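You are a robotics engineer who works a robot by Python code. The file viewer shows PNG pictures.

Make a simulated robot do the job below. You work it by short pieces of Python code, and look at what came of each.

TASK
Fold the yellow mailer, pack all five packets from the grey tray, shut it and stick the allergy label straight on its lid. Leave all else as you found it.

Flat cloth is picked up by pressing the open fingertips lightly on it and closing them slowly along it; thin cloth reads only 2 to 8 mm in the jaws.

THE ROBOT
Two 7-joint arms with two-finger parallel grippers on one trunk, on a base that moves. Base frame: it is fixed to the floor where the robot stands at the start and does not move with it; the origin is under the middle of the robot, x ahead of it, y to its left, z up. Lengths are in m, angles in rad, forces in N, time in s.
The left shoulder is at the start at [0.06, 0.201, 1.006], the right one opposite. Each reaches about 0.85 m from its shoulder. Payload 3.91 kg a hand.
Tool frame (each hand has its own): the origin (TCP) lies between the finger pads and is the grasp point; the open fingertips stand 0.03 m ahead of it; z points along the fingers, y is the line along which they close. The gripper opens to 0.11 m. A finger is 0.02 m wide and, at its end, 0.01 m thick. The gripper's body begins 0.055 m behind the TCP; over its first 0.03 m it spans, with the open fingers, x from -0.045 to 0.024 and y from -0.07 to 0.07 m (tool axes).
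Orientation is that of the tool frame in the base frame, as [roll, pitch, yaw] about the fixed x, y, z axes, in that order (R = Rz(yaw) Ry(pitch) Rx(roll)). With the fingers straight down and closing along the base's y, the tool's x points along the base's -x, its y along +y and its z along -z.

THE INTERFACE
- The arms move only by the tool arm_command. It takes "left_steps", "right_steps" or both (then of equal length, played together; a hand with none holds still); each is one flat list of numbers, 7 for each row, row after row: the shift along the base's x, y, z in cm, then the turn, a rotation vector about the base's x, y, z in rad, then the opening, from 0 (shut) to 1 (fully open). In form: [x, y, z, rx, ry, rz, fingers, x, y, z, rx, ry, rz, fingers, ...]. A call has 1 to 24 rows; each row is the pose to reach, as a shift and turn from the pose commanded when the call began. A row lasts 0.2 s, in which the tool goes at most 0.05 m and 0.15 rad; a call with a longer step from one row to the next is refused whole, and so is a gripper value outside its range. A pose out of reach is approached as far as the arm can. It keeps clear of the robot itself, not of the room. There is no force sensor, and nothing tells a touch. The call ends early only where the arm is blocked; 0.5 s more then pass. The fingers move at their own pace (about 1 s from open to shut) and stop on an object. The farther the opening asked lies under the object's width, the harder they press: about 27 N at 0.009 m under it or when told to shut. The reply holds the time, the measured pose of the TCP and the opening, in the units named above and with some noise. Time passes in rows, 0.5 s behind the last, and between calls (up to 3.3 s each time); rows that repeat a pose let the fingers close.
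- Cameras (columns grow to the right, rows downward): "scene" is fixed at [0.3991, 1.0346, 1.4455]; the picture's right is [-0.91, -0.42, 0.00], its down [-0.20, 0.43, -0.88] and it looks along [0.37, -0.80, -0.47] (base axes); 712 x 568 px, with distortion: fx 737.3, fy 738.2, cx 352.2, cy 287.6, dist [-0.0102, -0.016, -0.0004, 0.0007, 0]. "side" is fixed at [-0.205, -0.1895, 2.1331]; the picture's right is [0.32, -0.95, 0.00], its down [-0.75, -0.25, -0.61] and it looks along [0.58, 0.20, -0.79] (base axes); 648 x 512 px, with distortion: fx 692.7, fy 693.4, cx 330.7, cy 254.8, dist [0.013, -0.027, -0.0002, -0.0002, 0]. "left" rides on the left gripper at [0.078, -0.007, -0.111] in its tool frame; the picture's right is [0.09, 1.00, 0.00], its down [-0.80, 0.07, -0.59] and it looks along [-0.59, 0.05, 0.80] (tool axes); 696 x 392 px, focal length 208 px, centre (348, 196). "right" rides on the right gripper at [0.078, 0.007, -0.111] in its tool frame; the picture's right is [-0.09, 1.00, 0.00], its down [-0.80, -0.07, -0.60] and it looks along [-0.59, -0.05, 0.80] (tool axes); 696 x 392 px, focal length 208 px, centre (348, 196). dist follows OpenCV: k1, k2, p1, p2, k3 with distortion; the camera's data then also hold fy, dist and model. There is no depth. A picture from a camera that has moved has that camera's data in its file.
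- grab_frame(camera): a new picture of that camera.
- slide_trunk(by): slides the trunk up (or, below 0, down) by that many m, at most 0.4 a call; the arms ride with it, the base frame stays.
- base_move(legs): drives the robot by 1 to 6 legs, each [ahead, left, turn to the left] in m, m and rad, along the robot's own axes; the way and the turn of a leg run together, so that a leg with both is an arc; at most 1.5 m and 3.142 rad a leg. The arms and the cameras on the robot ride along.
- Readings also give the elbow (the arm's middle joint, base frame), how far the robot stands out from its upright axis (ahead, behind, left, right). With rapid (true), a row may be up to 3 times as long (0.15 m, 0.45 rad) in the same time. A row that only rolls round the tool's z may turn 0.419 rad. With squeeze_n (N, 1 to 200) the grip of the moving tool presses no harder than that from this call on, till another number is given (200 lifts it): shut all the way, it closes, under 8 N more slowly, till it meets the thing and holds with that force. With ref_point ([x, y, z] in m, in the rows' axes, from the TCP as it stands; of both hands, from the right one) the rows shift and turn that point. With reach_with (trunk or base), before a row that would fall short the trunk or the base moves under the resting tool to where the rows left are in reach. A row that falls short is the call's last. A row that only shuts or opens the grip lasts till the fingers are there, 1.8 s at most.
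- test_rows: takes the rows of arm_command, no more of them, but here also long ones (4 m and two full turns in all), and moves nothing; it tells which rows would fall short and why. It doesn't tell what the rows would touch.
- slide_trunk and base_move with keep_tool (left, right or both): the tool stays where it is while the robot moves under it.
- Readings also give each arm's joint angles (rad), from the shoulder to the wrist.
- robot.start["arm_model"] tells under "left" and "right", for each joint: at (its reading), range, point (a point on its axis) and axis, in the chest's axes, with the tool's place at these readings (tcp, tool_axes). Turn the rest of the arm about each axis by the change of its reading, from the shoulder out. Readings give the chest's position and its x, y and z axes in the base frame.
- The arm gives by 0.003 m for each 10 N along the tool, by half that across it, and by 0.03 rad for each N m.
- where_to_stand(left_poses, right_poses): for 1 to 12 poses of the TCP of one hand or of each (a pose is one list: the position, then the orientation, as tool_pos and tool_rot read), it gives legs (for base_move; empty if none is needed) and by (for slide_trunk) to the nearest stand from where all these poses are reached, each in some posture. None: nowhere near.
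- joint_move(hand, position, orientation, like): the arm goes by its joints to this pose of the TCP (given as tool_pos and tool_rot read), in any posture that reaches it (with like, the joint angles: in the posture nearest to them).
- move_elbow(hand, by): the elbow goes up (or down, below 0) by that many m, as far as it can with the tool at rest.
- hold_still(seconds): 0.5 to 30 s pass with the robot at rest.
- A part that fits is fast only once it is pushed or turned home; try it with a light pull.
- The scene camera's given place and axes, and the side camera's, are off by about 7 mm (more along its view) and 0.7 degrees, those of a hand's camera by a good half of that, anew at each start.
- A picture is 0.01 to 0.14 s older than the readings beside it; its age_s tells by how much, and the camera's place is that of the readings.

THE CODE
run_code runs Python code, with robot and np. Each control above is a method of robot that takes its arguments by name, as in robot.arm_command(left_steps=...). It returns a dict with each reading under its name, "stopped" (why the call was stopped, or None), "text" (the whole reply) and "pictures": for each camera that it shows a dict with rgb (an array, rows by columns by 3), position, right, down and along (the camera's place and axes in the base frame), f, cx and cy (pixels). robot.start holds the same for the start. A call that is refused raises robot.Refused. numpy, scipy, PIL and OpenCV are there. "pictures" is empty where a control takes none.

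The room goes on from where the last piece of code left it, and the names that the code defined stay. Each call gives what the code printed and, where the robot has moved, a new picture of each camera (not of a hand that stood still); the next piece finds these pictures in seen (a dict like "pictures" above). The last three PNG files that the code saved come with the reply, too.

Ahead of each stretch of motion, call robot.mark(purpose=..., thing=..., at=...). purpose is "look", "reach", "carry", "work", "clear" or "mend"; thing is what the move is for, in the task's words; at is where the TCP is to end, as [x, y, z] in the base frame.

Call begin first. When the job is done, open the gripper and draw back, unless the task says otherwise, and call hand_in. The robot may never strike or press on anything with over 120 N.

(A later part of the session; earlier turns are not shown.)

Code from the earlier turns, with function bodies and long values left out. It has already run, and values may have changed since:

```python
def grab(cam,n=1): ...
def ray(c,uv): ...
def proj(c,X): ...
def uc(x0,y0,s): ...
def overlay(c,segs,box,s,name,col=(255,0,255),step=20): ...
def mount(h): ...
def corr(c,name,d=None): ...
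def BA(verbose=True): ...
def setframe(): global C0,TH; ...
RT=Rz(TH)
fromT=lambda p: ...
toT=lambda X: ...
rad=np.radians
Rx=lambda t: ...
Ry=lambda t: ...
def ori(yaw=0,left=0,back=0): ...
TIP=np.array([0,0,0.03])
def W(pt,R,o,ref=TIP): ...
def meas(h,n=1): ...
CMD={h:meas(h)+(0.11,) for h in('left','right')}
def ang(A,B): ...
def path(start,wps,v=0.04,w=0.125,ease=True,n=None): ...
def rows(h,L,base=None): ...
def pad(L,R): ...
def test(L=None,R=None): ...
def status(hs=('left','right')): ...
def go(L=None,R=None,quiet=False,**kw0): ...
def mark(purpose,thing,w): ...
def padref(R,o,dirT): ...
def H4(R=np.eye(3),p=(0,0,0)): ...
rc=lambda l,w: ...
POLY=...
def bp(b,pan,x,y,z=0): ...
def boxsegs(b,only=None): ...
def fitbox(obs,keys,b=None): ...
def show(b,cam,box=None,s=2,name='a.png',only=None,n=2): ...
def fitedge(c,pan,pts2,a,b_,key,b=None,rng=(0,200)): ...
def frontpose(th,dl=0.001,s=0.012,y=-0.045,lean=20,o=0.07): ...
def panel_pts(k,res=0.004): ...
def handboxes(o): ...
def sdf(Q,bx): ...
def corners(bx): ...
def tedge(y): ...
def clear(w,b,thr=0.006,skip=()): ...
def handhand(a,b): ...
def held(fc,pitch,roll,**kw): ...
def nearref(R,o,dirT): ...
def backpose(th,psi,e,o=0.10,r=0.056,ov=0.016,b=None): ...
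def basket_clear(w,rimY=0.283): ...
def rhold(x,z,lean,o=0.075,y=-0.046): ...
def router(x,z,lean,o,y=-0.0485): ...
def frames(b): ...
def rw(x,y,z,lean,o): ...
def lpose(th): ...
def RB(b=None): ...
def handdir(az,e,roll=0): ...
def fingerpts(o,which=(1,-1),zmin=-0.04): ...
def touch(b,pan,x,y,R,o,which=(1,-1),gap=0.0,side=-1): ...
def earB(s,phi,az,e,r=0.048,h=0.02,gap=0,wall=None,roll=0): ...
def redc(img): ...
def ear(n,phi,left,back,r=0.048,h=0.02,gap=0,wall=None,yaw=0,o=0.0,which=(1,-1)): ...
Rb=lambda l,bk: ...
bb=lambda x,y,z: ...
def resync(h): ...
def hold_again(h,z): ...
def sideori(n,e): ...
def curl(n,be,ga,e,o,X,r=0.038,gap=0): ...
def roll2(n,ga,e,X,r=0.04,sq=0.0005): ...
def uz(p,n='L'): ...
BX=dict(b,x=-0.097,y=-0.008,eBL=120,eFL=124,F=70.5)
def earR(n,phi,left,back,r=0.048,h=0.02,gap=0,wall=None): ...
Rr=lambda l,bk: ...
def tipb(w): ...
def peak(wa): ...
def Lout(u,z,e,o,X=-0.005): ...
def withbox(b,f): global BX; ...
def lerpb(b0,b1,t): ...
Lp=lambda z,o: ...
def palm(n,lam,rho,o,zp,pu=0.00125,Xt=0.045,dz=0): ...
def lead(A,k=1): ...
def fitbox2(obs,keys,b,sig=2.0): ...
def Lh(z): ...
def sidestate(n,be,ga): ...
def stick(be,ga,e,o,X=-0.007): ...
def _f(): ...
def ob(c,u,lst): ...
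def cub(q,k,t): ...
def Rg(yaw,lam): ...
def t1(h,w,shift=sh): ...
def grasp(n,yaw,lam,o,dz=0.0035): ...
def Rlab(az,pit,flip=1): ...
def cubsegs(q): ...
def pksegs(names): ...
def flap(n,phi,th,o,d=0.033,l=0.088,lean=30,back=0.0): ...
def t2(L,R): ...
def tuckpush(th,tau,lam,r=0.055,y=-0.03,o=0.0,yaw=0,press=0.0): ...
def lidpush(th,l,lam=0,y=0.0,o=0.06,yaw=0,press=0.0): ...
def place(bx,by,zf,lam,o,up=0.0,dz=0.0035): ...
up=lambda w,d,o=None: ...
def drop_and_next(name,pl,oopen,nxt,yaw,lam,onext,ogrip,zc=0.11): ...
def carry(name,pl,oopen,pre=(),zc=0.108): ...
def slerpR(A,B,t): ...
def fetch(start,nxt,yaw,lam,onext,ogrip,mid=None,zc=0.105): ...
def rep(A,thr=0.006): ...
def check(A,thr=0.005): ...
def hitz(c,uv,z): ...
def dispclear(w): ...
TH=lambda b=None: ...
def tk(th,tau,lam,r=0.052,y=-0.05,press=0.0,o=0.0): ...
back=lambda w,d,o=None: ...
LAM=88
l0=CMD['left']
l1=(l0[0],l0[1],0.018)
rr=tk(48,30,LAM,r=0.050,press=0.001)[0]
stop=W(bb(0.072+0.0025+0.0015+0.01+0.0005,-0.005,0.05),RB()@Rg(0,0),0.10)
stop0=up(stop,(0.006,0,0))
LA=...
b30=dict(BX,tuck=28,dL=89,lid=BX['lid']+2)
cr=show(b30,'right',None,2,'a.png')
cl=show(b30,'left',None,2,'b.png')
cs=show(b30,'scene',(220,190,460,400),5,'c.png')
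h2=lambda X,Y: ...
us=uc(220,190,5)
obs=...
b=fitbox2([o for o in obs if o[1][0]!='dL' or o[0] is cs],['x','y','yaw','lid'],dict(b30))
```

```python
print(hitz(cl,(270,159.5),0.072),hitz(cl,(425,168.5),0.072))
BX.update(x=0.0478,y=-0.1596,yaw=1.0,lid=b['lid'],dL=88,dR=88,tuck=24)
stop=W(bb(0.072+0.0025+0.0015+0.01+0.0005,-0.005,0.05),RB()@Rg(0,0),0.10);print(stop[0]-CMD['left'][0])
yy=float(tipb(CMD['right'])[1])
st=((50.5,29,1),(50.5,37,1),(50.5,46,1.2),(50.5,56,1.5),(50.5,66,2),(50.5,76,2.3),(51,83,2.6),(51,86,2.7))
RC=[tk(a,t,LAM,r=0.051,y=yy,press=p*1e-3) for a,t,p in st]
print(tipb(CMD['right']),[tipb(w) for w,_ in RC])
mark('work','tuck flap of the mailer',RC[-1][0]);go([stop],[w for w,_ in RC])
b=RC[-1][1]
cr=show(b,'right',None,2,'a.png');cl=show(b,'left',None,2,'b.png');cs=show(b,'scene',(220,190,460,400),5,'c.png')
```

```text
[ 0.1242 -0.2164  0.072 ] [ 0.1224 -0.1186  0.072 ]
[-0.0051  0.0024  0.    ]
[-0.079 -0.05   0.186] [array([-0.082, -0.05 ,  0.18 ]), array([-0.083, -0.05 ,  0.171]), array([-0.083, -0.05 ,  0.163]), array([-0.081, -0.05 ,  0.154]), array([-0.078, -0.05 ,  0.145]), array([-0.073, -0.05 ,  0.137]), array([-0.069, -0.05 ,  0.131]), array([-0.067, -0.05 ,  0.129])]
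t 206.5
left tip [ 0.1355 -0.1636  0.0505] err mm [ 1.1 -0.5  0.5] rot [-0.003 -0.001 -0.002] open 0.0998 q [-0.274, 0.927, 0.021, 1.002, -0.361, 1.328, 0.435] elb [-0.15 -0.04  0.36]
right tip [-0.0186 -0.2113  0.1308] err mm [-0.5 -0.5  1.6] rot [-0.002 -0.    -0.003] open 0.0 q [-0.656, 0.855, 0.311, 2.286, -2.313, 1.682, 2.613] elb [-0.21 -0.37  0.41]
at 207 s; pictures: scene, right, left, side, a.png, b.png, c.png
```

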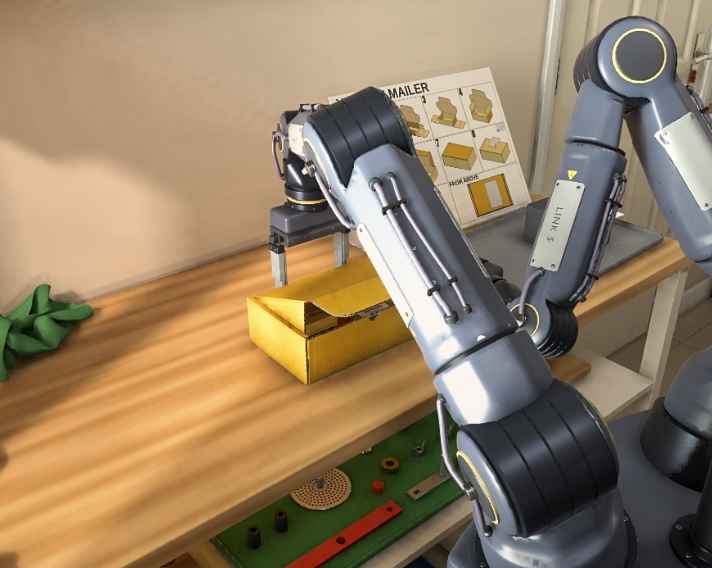

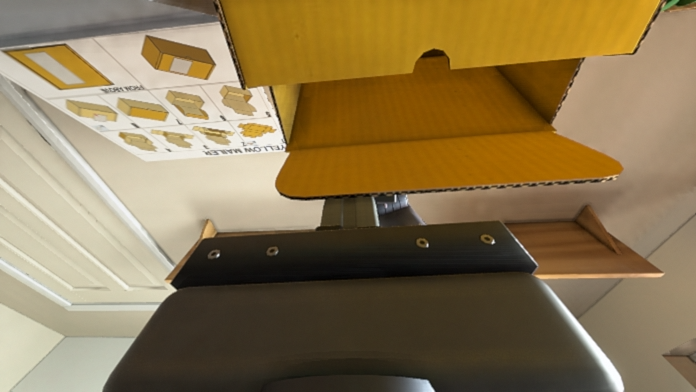

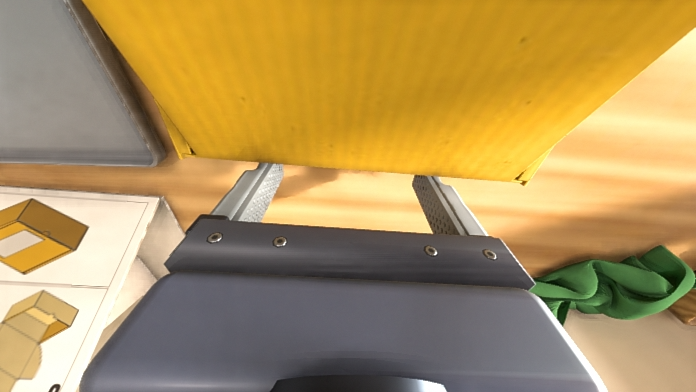

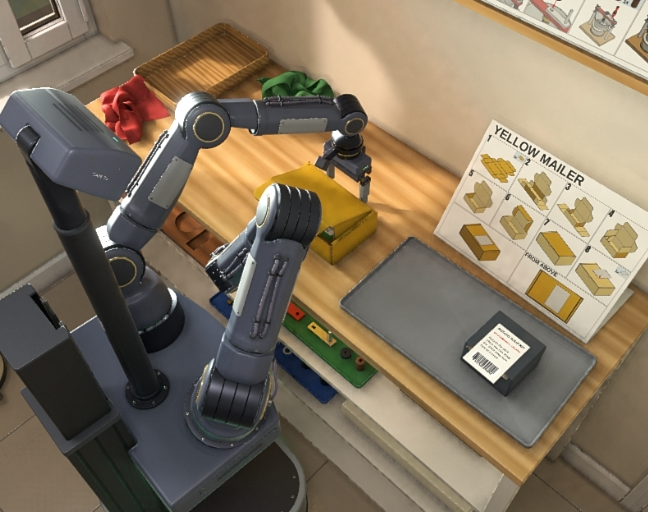

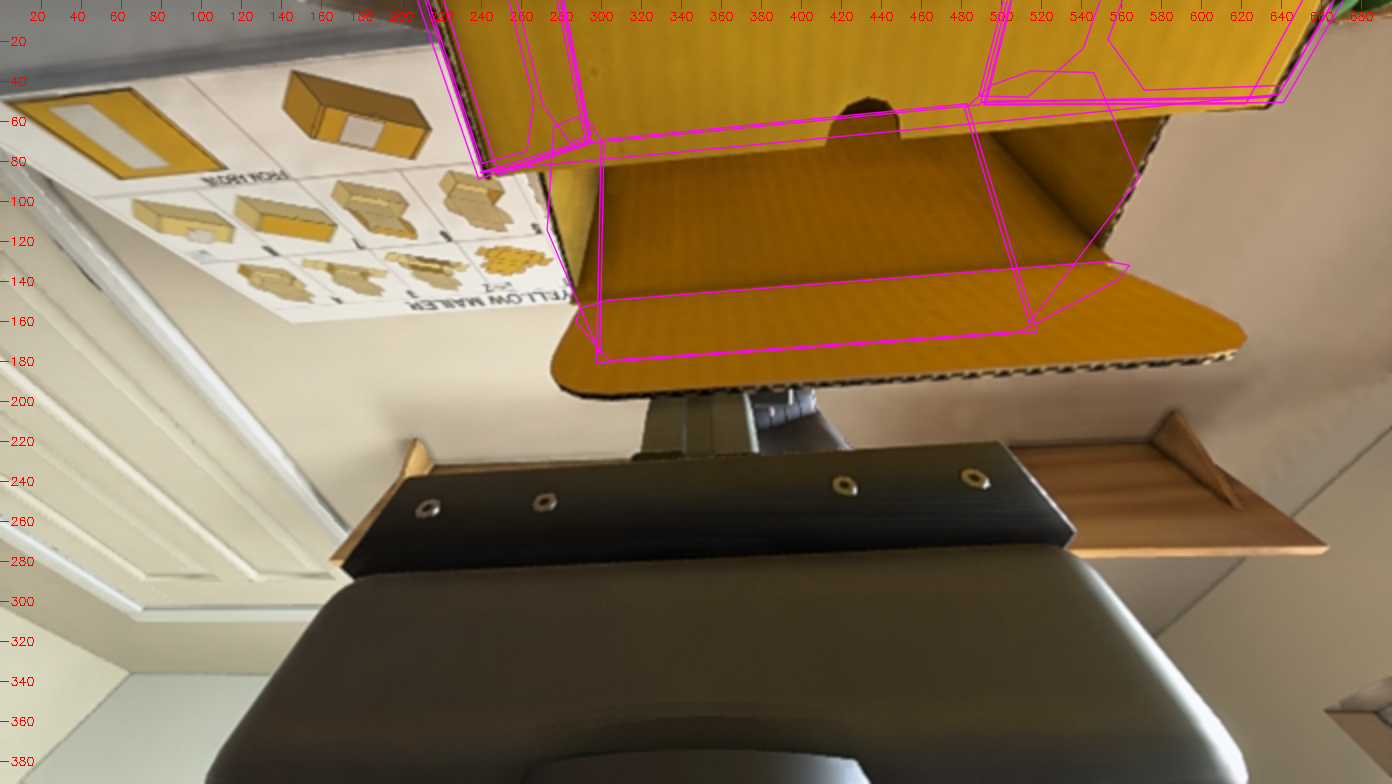

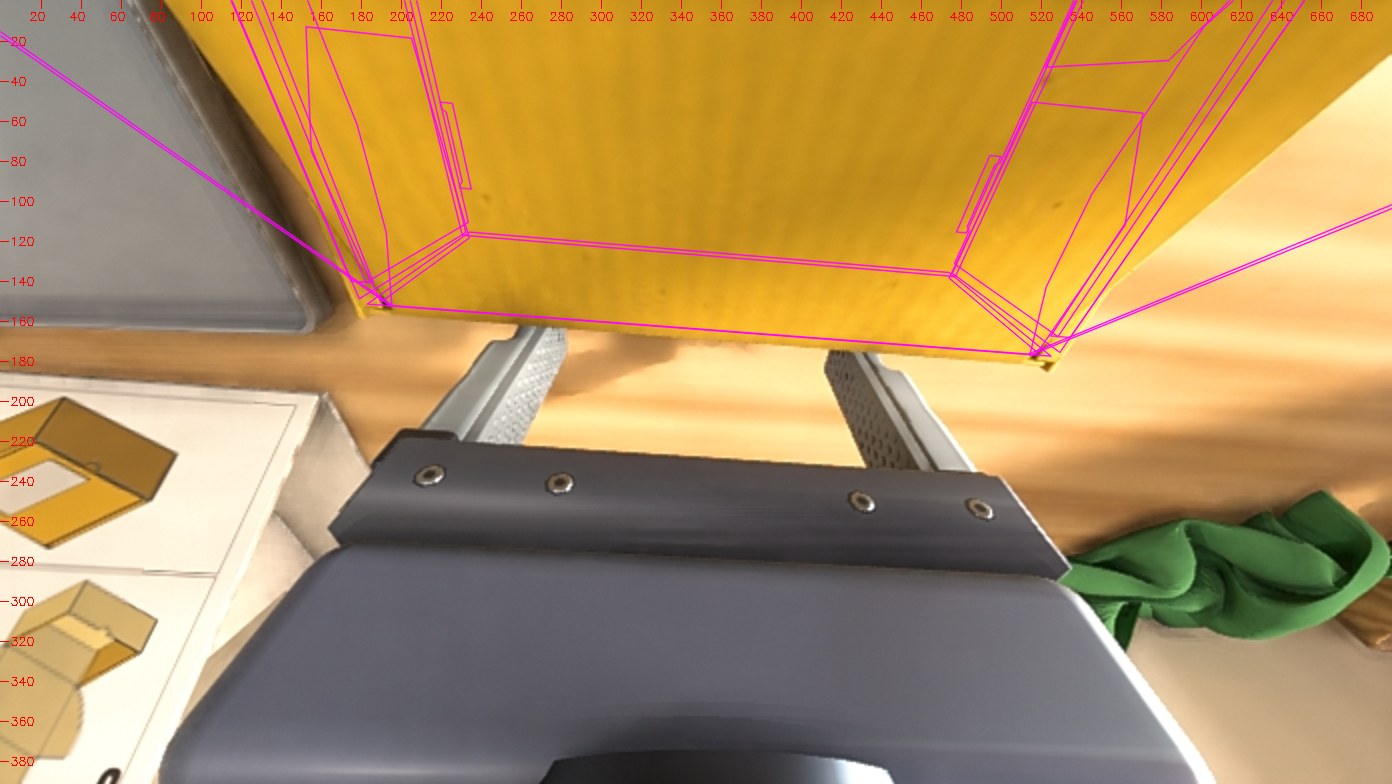

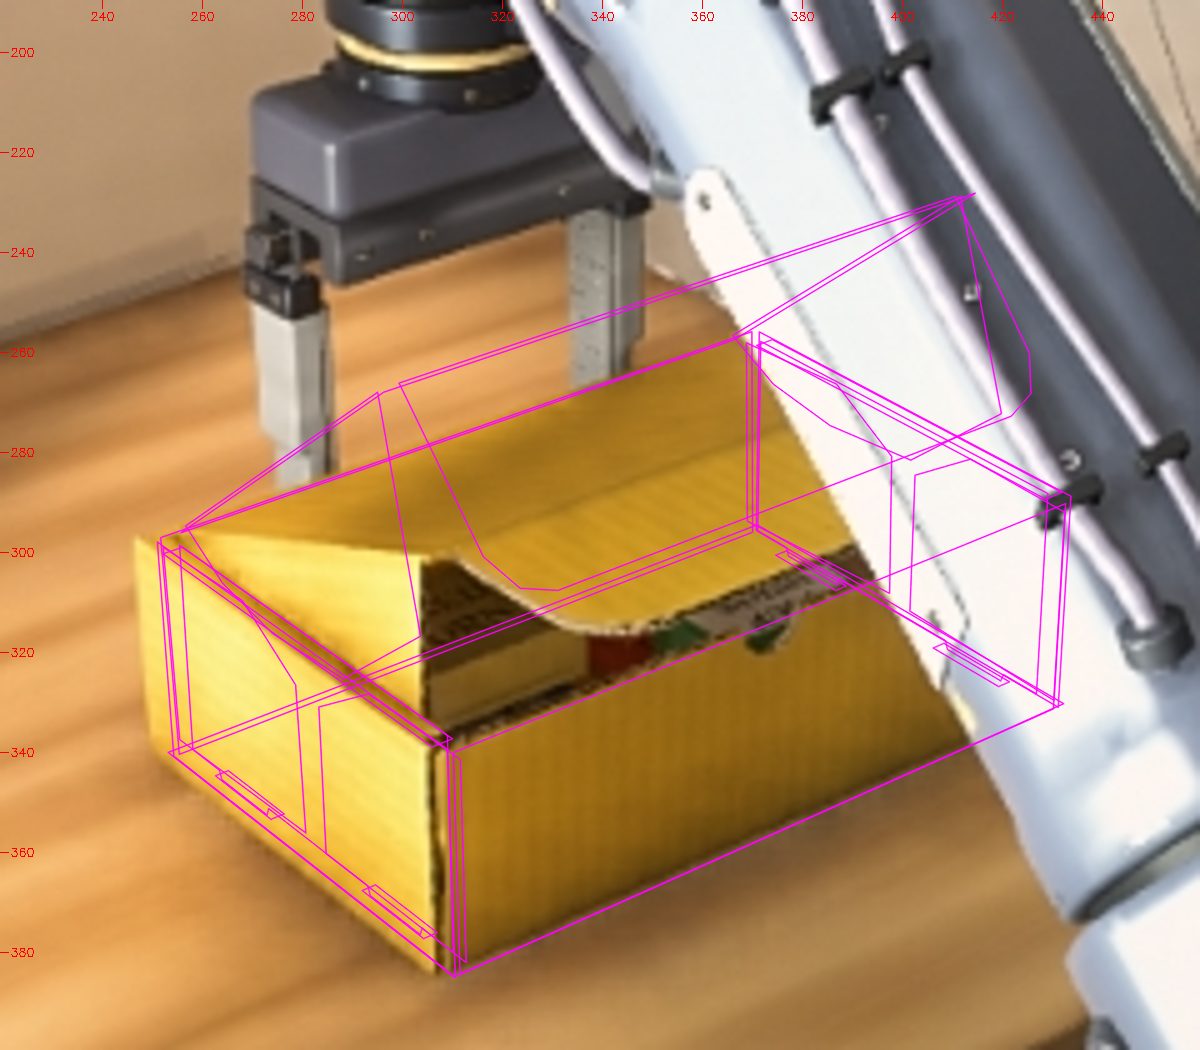

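```python
obs=[(cl,('B',0.072,-0.103,-0.0025),h2(380,311)),(cl,('B',0.072,0.103,-0.0025),h2(1028,362)),
 (cr,('lid',0.138,-0.103,0),h2(572,305)),(cr,('lid',0.138,0.103,0),h2(1114,262)),(cr,('F',0.072,0.110,-0.0025),h2(490,178)),(cr,('F',0.072,-0.110,-0.0025),h2(1268,108)),
 (cr,('tuck',0.065,-0.08,0),h2(620,392)),(cr,('tuck',0.065,0.08,0),h2(1205,354)),(cs,('lid',0.138,0.103,-0.0025),us(424,556))]
b=fitbox2(obs,['x','y','yaw','lid','tuck'],dict(b,lid=72,tuck=18));print(TH(b))
r0=CMD['right'];print(tipb(r0))
A=path(r0,[up(r0,(-0.016,0.004,0.045)),W(bb(-0.122,-0.03,0.178),RB()@Rg(0,66),0)],v=0.03)
for w in A: print(tipb(w),clear(w,dict(b,lid=60,tuck=15),0.01),handhand(CMD['left'],w))
def edgep(th,tau,lam,h=0.0,y=-0.03,press=0.0):
    "the closed fingertips' end against the tuck's free edge"
    b=dict(BX,lid=th+90-BX['B'],tuck=tau);F=frames(b)['tuck'];R=RB()@Rg(0,lam)
    return W((F@[0.0645,y,-0.002,1])[:3]+R[:,2]*press,R,0,TIP+[h,0,0]),b
print(t2(None,A+[edgep(a,t,66)[0] for a,t in((60,15),(58,40),(55,70),(52,100))]))
```

```text
{'x': (0.052, 0.4), 'y': (-0.1606, 1.3), 'yaw': (0.552, 0.2), 'lid': (70.2566, 0.3), 'tuck': (19.6058, 0.7)} 
off [ 0.  -5.2  3.5  0.   0.1  4.2] res [  5.7   0.4  -7.4   0.1   0.    0.   -3.4  -0.1   0.5  -0.1   0.   -2.4 -12.3   2.8   3.8   0.1  -0.   -0.5]
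68.7875402793398
[-0.067 -0.05   0.129]
[-0.072 -0.049  0.151] ['tuck/f-tip -5.9'] (0.054, 'cam/f+tip')
[-0.083 -0.046  0.174] ['tuck/f+tip 2.5'] (0.06, 'cam/f+tip')
[-0.094 -0.042  0.178] ['tuck/f+tip 7.0'] (0.069, 'cam/f+tip')
[-0.107 -0.037  0.18 ] [] (0.08, 'cam/f+tip')
[-0.117 -0.032  0.179] [] (0.09, 'cam/f+tip')
[-0.122 -0.03   0.178] [] (0.095, 'cam/f+tip')
every row is in reach
at 207 s; pictures: scene, side
```

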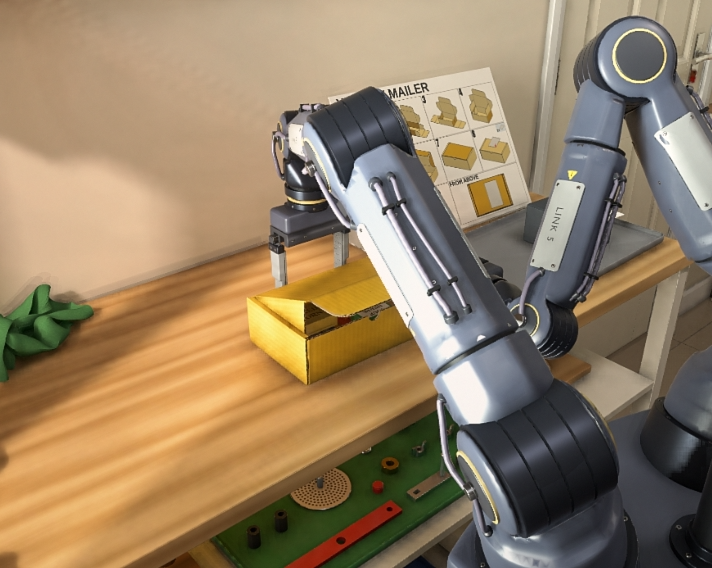

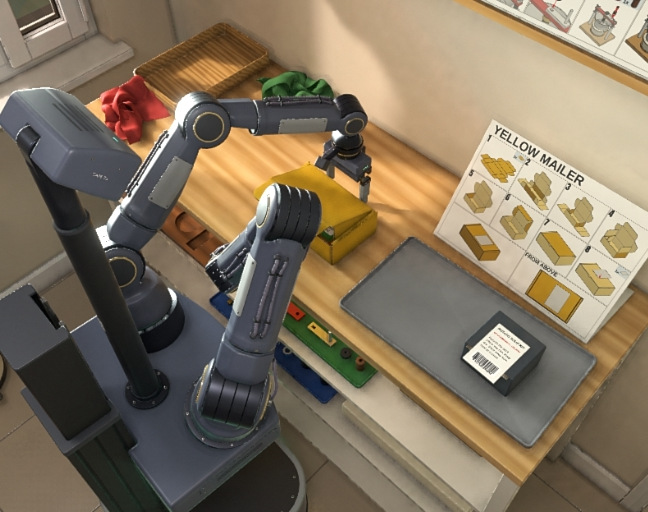

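```python
mark('mend','tuck flap of the mailer',A[-1]);go(None,A)
b=dict(BX,lid=62,tuck=15)
cr=show(b,'right',None,2,'a.png');cl=show(b,'left',None,2,'b.png');cs=show(b,'scene',(220,190,460,400),5,'c.png');cd=corr(grab('side',2),'side')
```

```text
t 208.3
left tip [ 0.1351 -0.1641  0.0511] err mm [ 0.7 -1.   1.1] rot [-0.004  0.001 -0.003] open 0.0998 q [-0.274, 0.929, 0.021, 0.998, -0.361, 1.332, 0.433] elb [-0.14 -0.04  0.36]
right tip [-0.0756 -0.1903  0.1786] err mm [-1.9  1.4  0.6] rot [-0.001 -0.004 -0.   ] open 0.0 q [-0.67, 0.492, 0.59, 2.19, -1.703, 1.326, 2.155] elb [-0.29 -0.45  0.46]
at 208 s; pictures: scene, right, side, a.png, b.png, c.png
```

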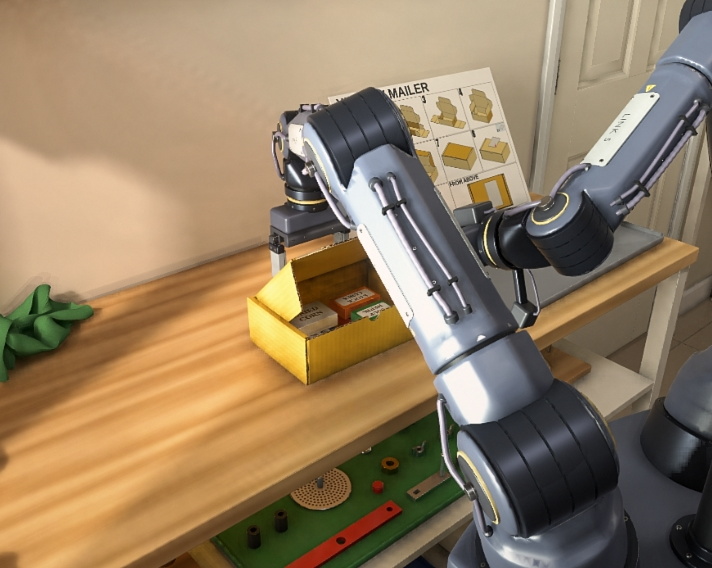

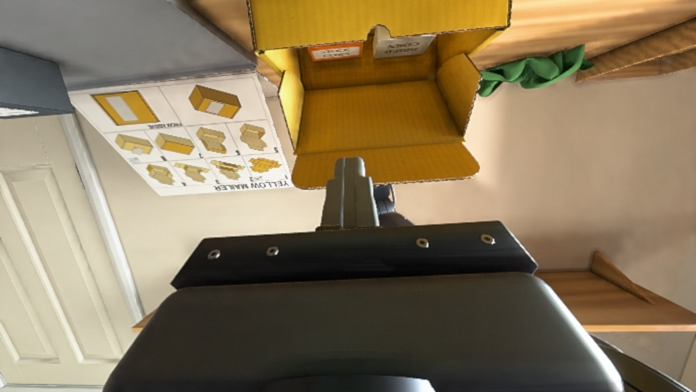

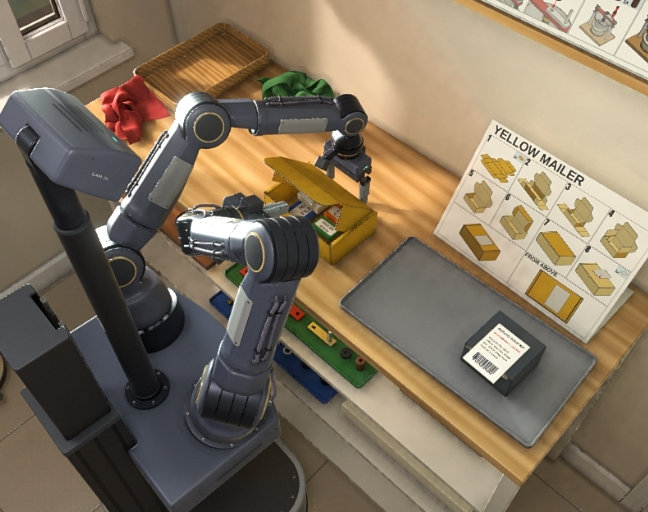

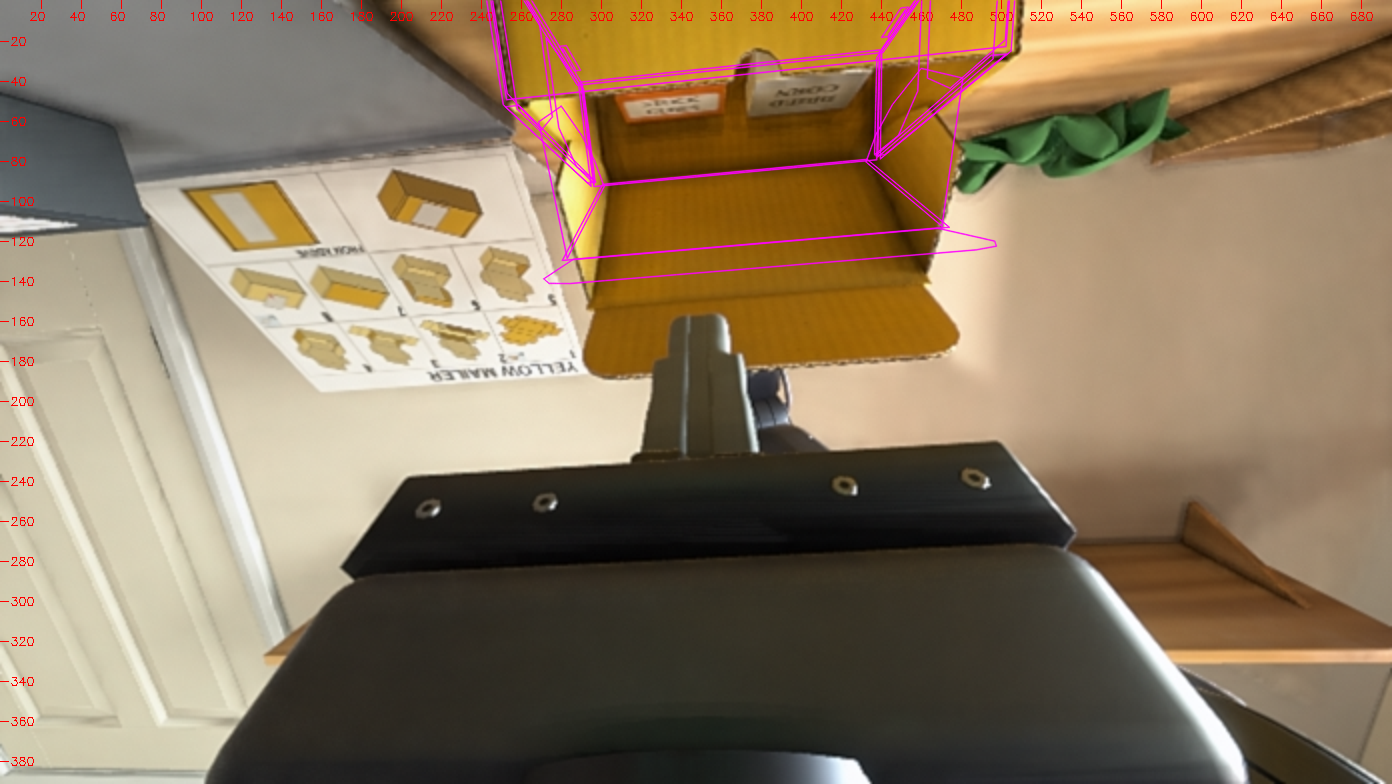

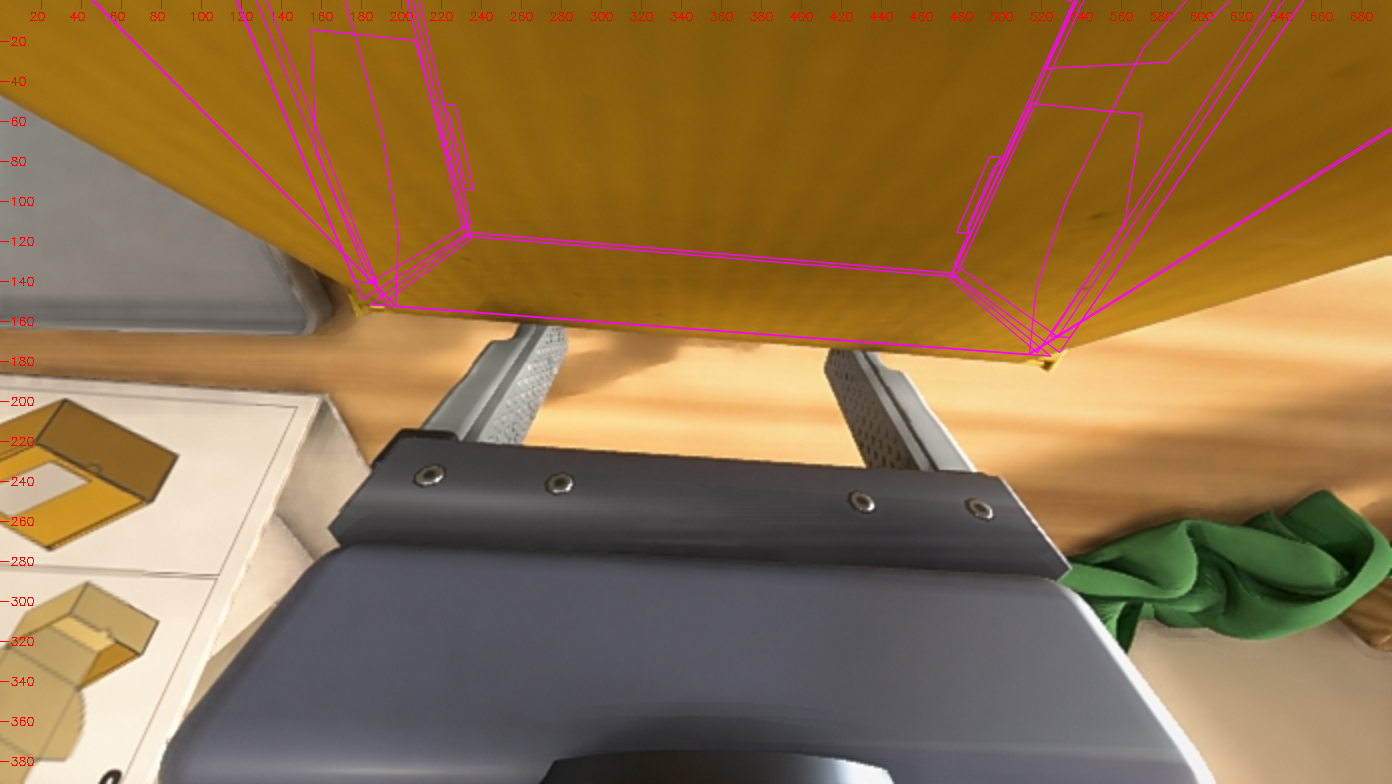

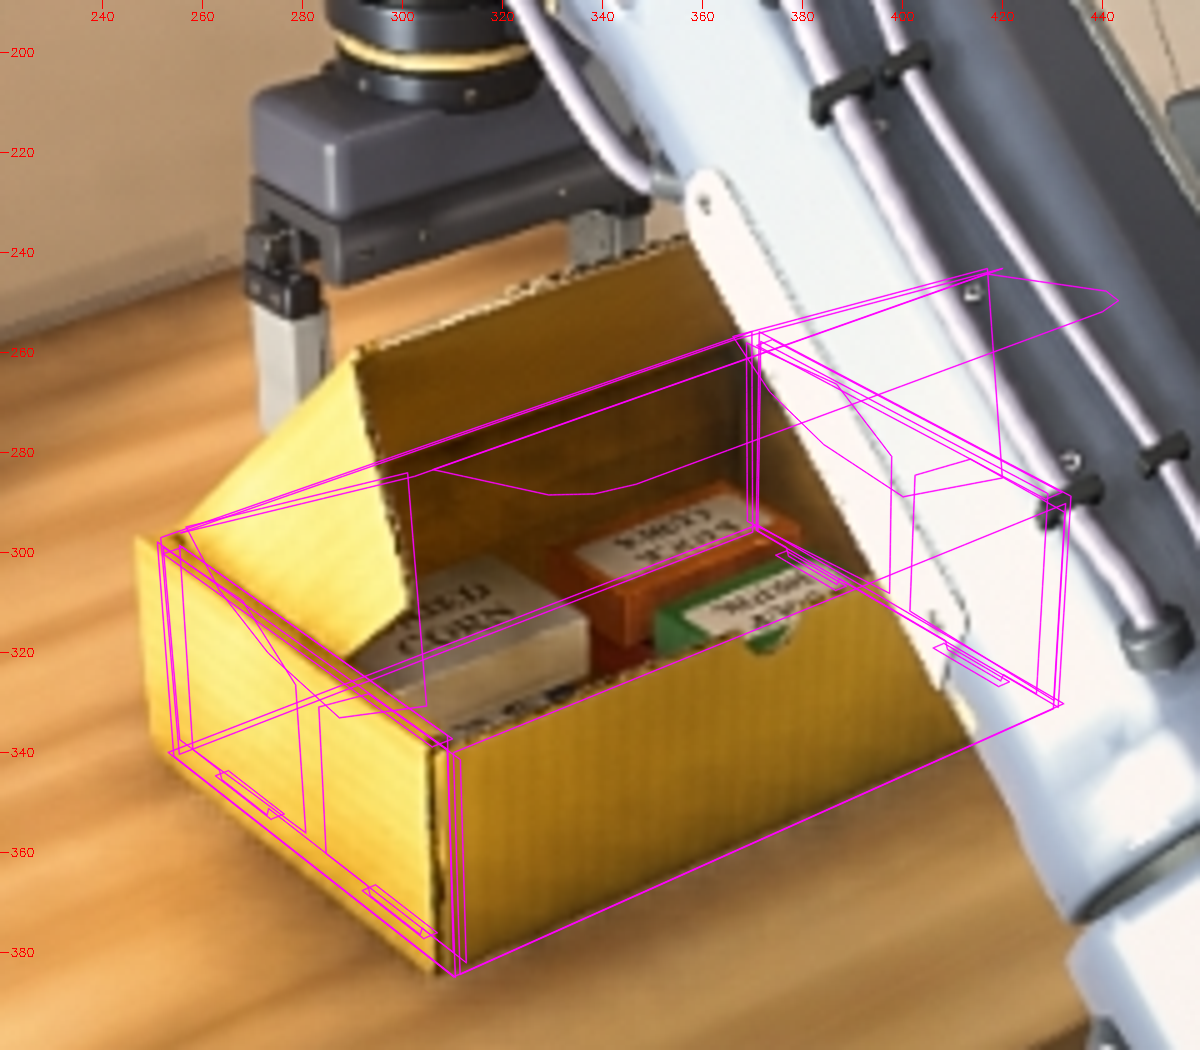

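```python
cr=corr(grab('right',4),'right');cs=corr(grab('scene',3),'scene');cd=corr(grab('side',3),'side')
overlay(cr,[],(235,0,525,200),5,'a.png');overlay(cd,[],(250,140,400,280),7,'b.png')
```

```text
at 208 s; pictures: a.png, b.png
```

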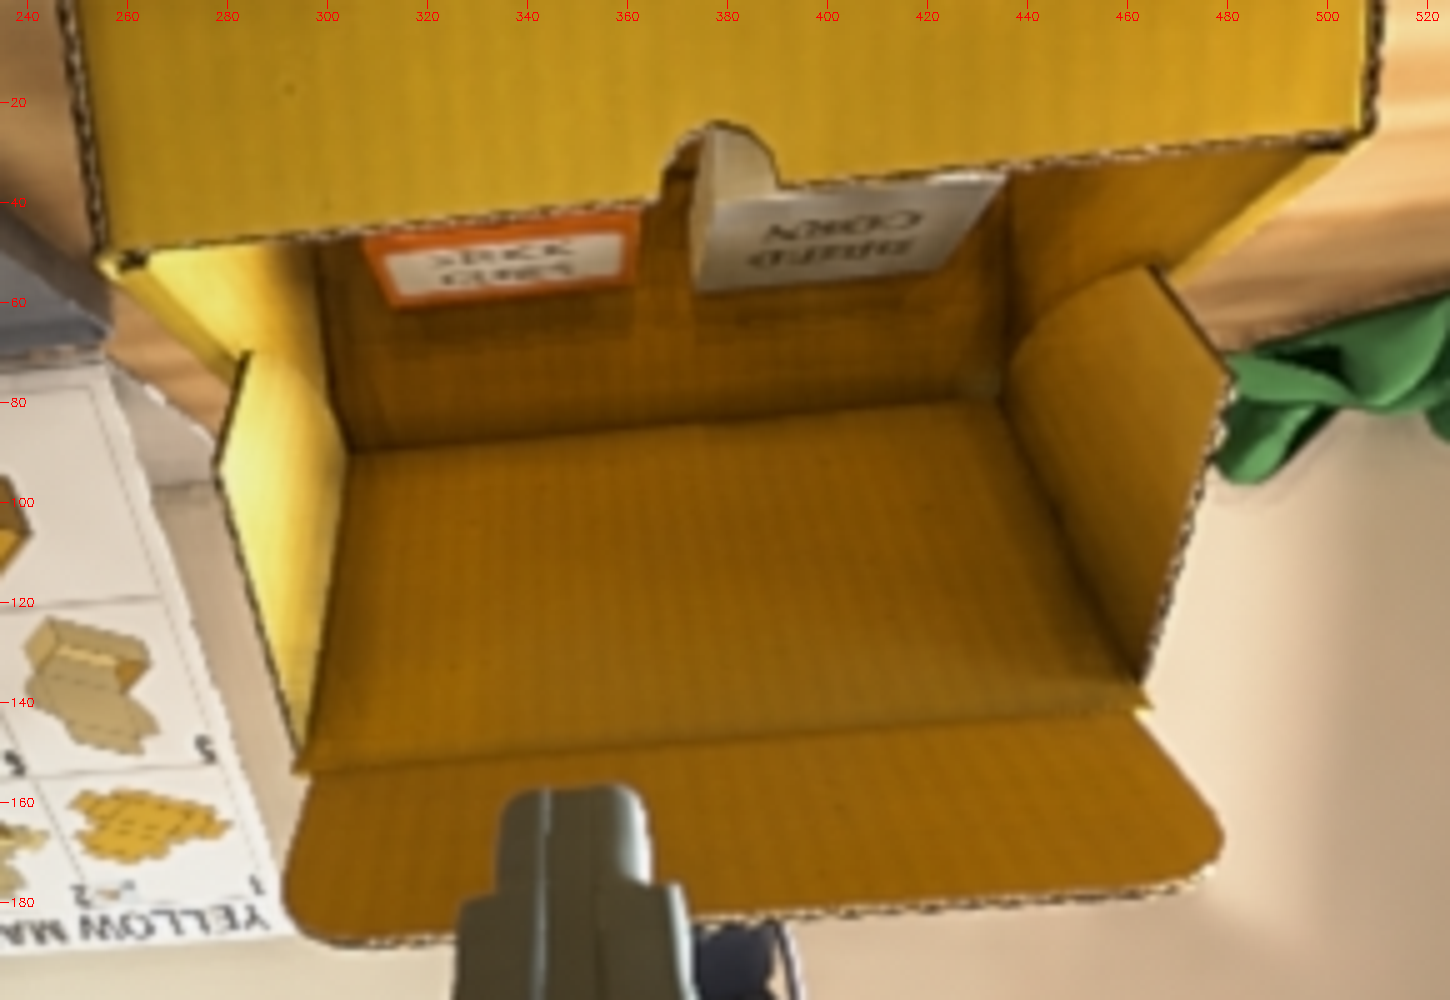

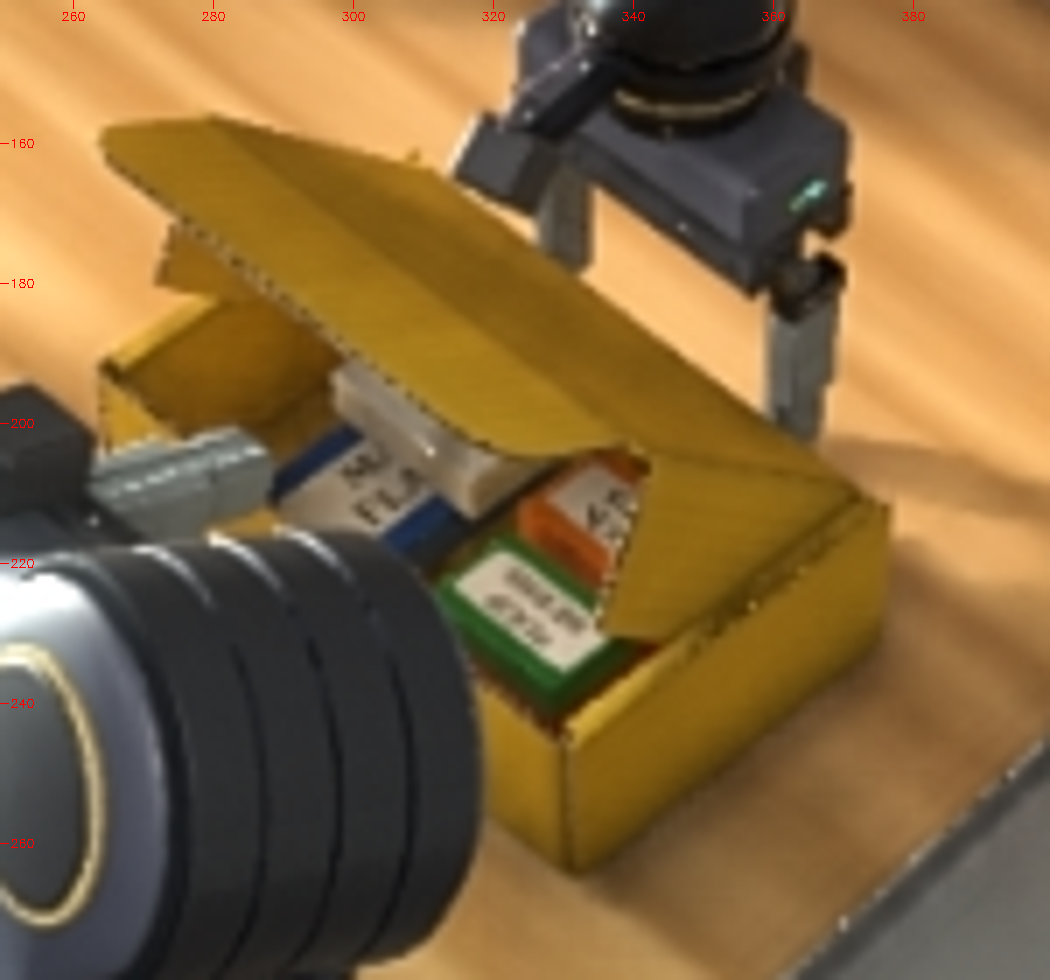

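```python
ur=uc(235,0,5);ud=uc(250,140,7)
obs=[(cl,('B',0.072,-0.103,-0.0025),h2(380,310)),(cl,('B',0.072,0.103,-0.0025),h2(1030,362)),
 (cr,('lid',0.138,-0.103,0),ur(293,773)),(cr,('lid',0.138,0.103,0),ur(1152,707)),
 (cr,('tuck',0.065,-0.08,0),ur(350,940)),(cr,('tuck',0.065,0.08,0),ur(1160,881)),
 (cr,('lid',0.0,-0.1005,0),ur(350,452)),(cr,('lid',0.0,0.1005,0),ur(1000,398)),
 (cr,('F',0.072,0.111,-0.0025),ur(108,250)),(cr,('F',0.072,-0.111,-0.0025),ur(1358,130)),
 (cd,('lid',0.138,0.103,-0.0025),ud(212,116)),(cd,('lid',0.138,-0.103,-0.0025),ud(648,458)),(cd,('base',-0.0735,-0.114,-0.0025),ud(572,870)),
 (cs,('lid',0.138,0.103,-0.0025),us(354,350)),(cs,('base',-0.0735,0.114,-0.0025),us(436,975))]
b=fitbox2(obs,['x','y','yaw','lid','tuck'],dict(BX,lid=47.5,tuck=15));print(TH(b))
overlay(cr,boxsegs(b),(235,0,525,200),5,'a.png');overlay(cd,boxsegs(b),(250,140,400,280),7,'b.png')
def planehit(c,uv,n,d):
    o,v=ray(c,uv);o=toT(o);v=RT.T@v;return o+v*(d-o@n)/(v@n)
# tuck edge by two views: plane from the side camera through the edge
o1,v1=ray(cd,ud(130,176));_,v2=ray(cd,ud(450,432));n=RT.T@np.cross(v1,v2);n/=np.linalg.norm(n)
print('tuck edge',[planehit(cr,ur(*p),n,n@toT(o1)) for p in((400,941),(750,919),(1120,889))],bp(b,'tuck',0.065,-0.03,-0.00125))
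```

```text
{'x': (0.0495, 0.7), 'y': (-0.1602, 1.4), 'yaw': (0.3345, 0.2), 'lid': (48.165, 0.4), 'tuck': (11.8357, 1.2)} 
off [ 0.  -2.1  3.3 -0.7  0.2  0.3 -1.2 -0. ] res [ 6.  -0.1 -6.5  0.5 -0.4 -0.6  0.4 -1.1 -0.7  0.4  2.4  0.2  0.3  1.1 -1.4  0.2 -1.6  0.6  0.6 -0.7 -0.3 -0.8  1.1 -0.4 -0.5  3.5 -0.4 -1.6  0.9  1.6]
46.69588897184485
tuck edge [array([-0.0338, -0.2265,  0.1982]), array([-0.0342, -0.1581,  0.1988]), array([-0.0339, -0.0874,  0.1984])] [-0.0323 -0.1906  0.1993]
at 208 s; pictures: a.png, b.png
```

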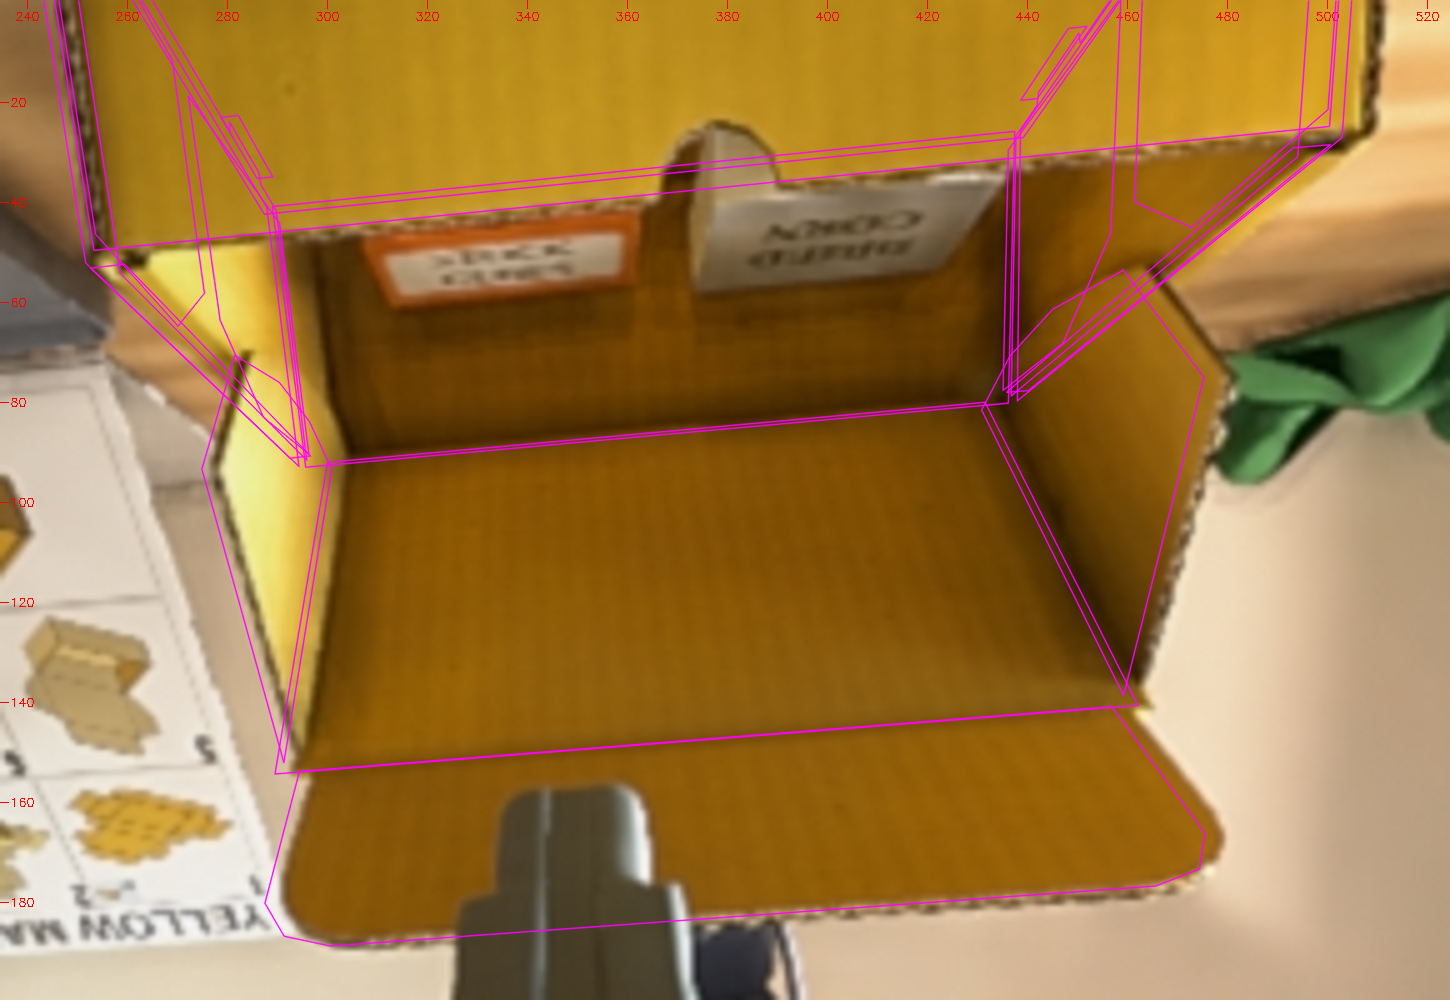

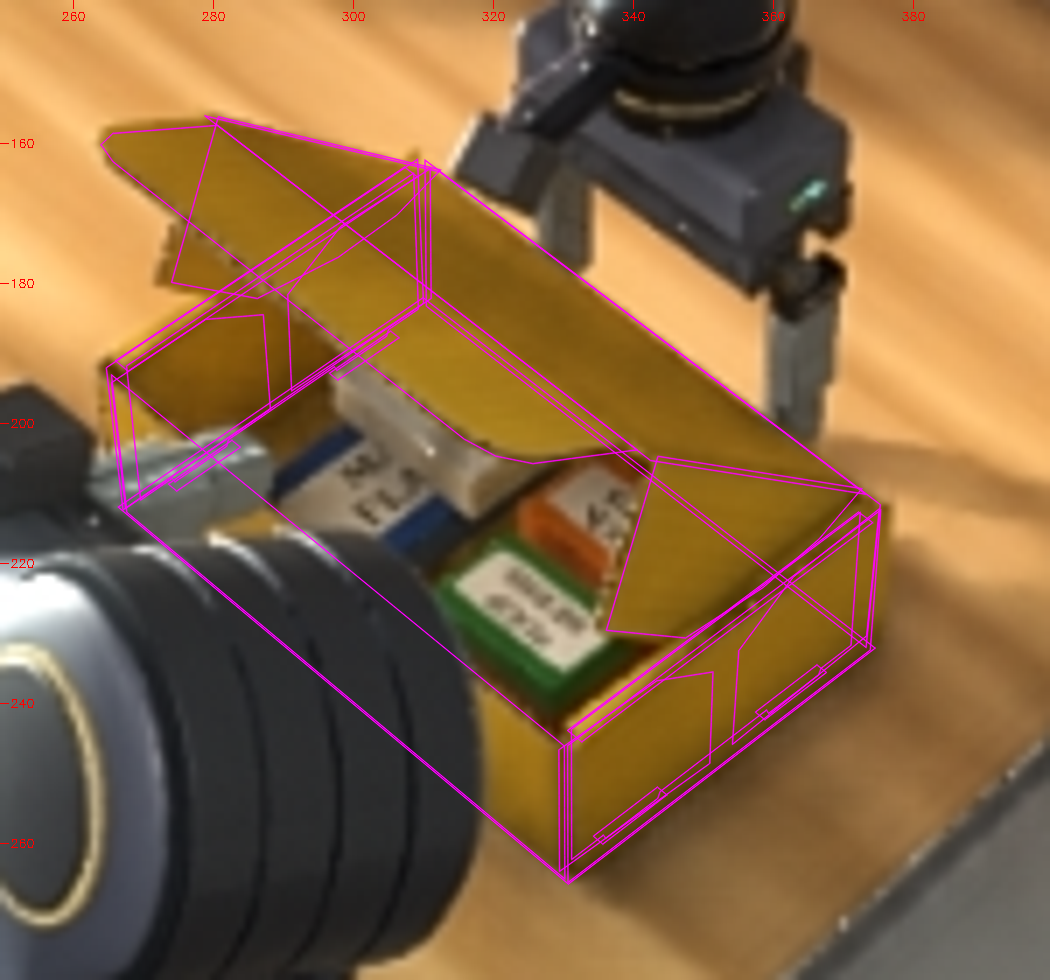

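```python
BX.update(x=0.0485,y=-0.1595,yaw=0.5,lid=b['lid'],tuck=12,dL=88,dR=88)
POLY['F']=np.array([[0,-0.11],[0.072,-0.11],[0.072,0.11],[0,0.11]])
print(bp(BX,'tuck',0.065,0,-0.00125))
HH=0.004
def ep(th,tau,lam,y,press=0.0,tilt=0):
    "fingertip end on the tuck's edge; past square, the tip's upper edge on its face"
    b=dict(BX,lid=th+90-BX['B'],tuck=tau);F=frames(b)['tuck'];R=RB()@Rx(rad(tilt))@Rg(0,lam);al=th+tau-lam
    if al<=90: return W((F@[0.065,y,-0.00125-0.00125*min(1,max(0,al)/25),1])[:3]+R[:,2]*press,R,0,TIP+[HH,0,0]),b
    rho=0.002;r=0.065-HH-(0.01-rho)-rho*rad(al-90)
    return W((F@[r,y,-0.0025-rho+press,1])[:3],R,0,TIP+[-(0.01-rho),0,-rho]),b
st=[(46.7,12,48,0),(47.5,24,49,3),(48.5,40,52,4),(49,55,56,4),(49.5,70,59,4),(50,84,61,4),(51,95,60,4),(53,103,54,4),(56,105,47,4),(59,105,40,4),(62,104,33,4),(65,103.5,26,4),(67.5,103,20,4)]
for y in (0,-0.03,-0.05):
    P_=[ep(a,t,l,y,p*1e-3) for a,t,l,p in st]
    print(y,t2(None,[back(P_[0][0],0.015)]+[w for w,_ in P_]))
for w,b_ in P_: print(tipb(w),np.round(bp(b_,'tuck',0.065,0,-0.0025)-bb(0,0,0),4),clear(w,b_,0.006),handhand(CMD['left'],w))
```

```text
[-0.0336 -0.1602  0.1991]
0 every row is in reach
-0.03 every row is in reach
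-0.05 every row is in reach
[-0.079 -0.05   0.203] [-0.0815 -0.0007  0.2002] ['tuck/f+tip -1.1'] (0.05, 'cam/f+tip')
[-0.084 -0.05   0.187] [-0.0891 -0.0008  0.1858] ['tuck/f+tip -3.8'] (0.055, 'cam/f+tip')
[-0.089 -0.05   0.166] [-0.0945 -0.0008  0.1651] ['tuck/f-tip -4.4'] (0.06, 'cam/f+tip')
[-0.088 -0.05   0.148] [-0.0937 -0.0008  0.1468] ['tuck/f-tip -4.2'] (0.065, 'cam/f+tip')
[-0.083 -0.05   0.131] [-0.0883 -0.0008  0.1294] ['tuck/f+tip -4.1'] (0.069, 'cam/f+tip')
[-0.074 -0.05   0.117] [-0.0795 -0.0007  0.1152] ['tuck/f+tip -4.0'] (0.072, 'cam/f+tip')
[-0.065 -0.05   0.106] [-0.0708 -0.0006  0.1044] ['tuck/f+tip -3.9'] (0.076, 'cam/f+tip')
[-0.06  -0.05   0.098] [-0.0639 -0.0006  0.0949] ['tuck/f-tip -3.2'] (0.078, 'cam/f+')
[-0.061 -0.05   0.091] [-0.0629 -0.0005  0.0868] ['tuck/f-tip -3.3'] (0.071, 'cam/motor')
[-0.063 -0.05   0.085] [-0.0636 -0.0006  0.0797] ['tuck/f+tip -3.7'] (0.061, 'cam/motor')
[-0.065 -0.05   0.079] [-0.0649 -0.0006  0.0727] ['F/f+tip 4.2', 'tuck/f+tip -3.4'] (0.052, 'cam/motor')
[-0.067 -0.05   0.073] [-0.0654 -0.0006  0.0656] ['F/f+tip 0.9', 'tuck/f+tip -3.0'] (0.042, 'cam/motor')
[-0.068 -0.05   0.069] [-0.0656 -0.0006  0.0596] ['F/f+tip -2.6', 'tuck/f-tip -2.6'] (0.035, 'cam/motor')
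at 208 s; pictures: scene, side
```

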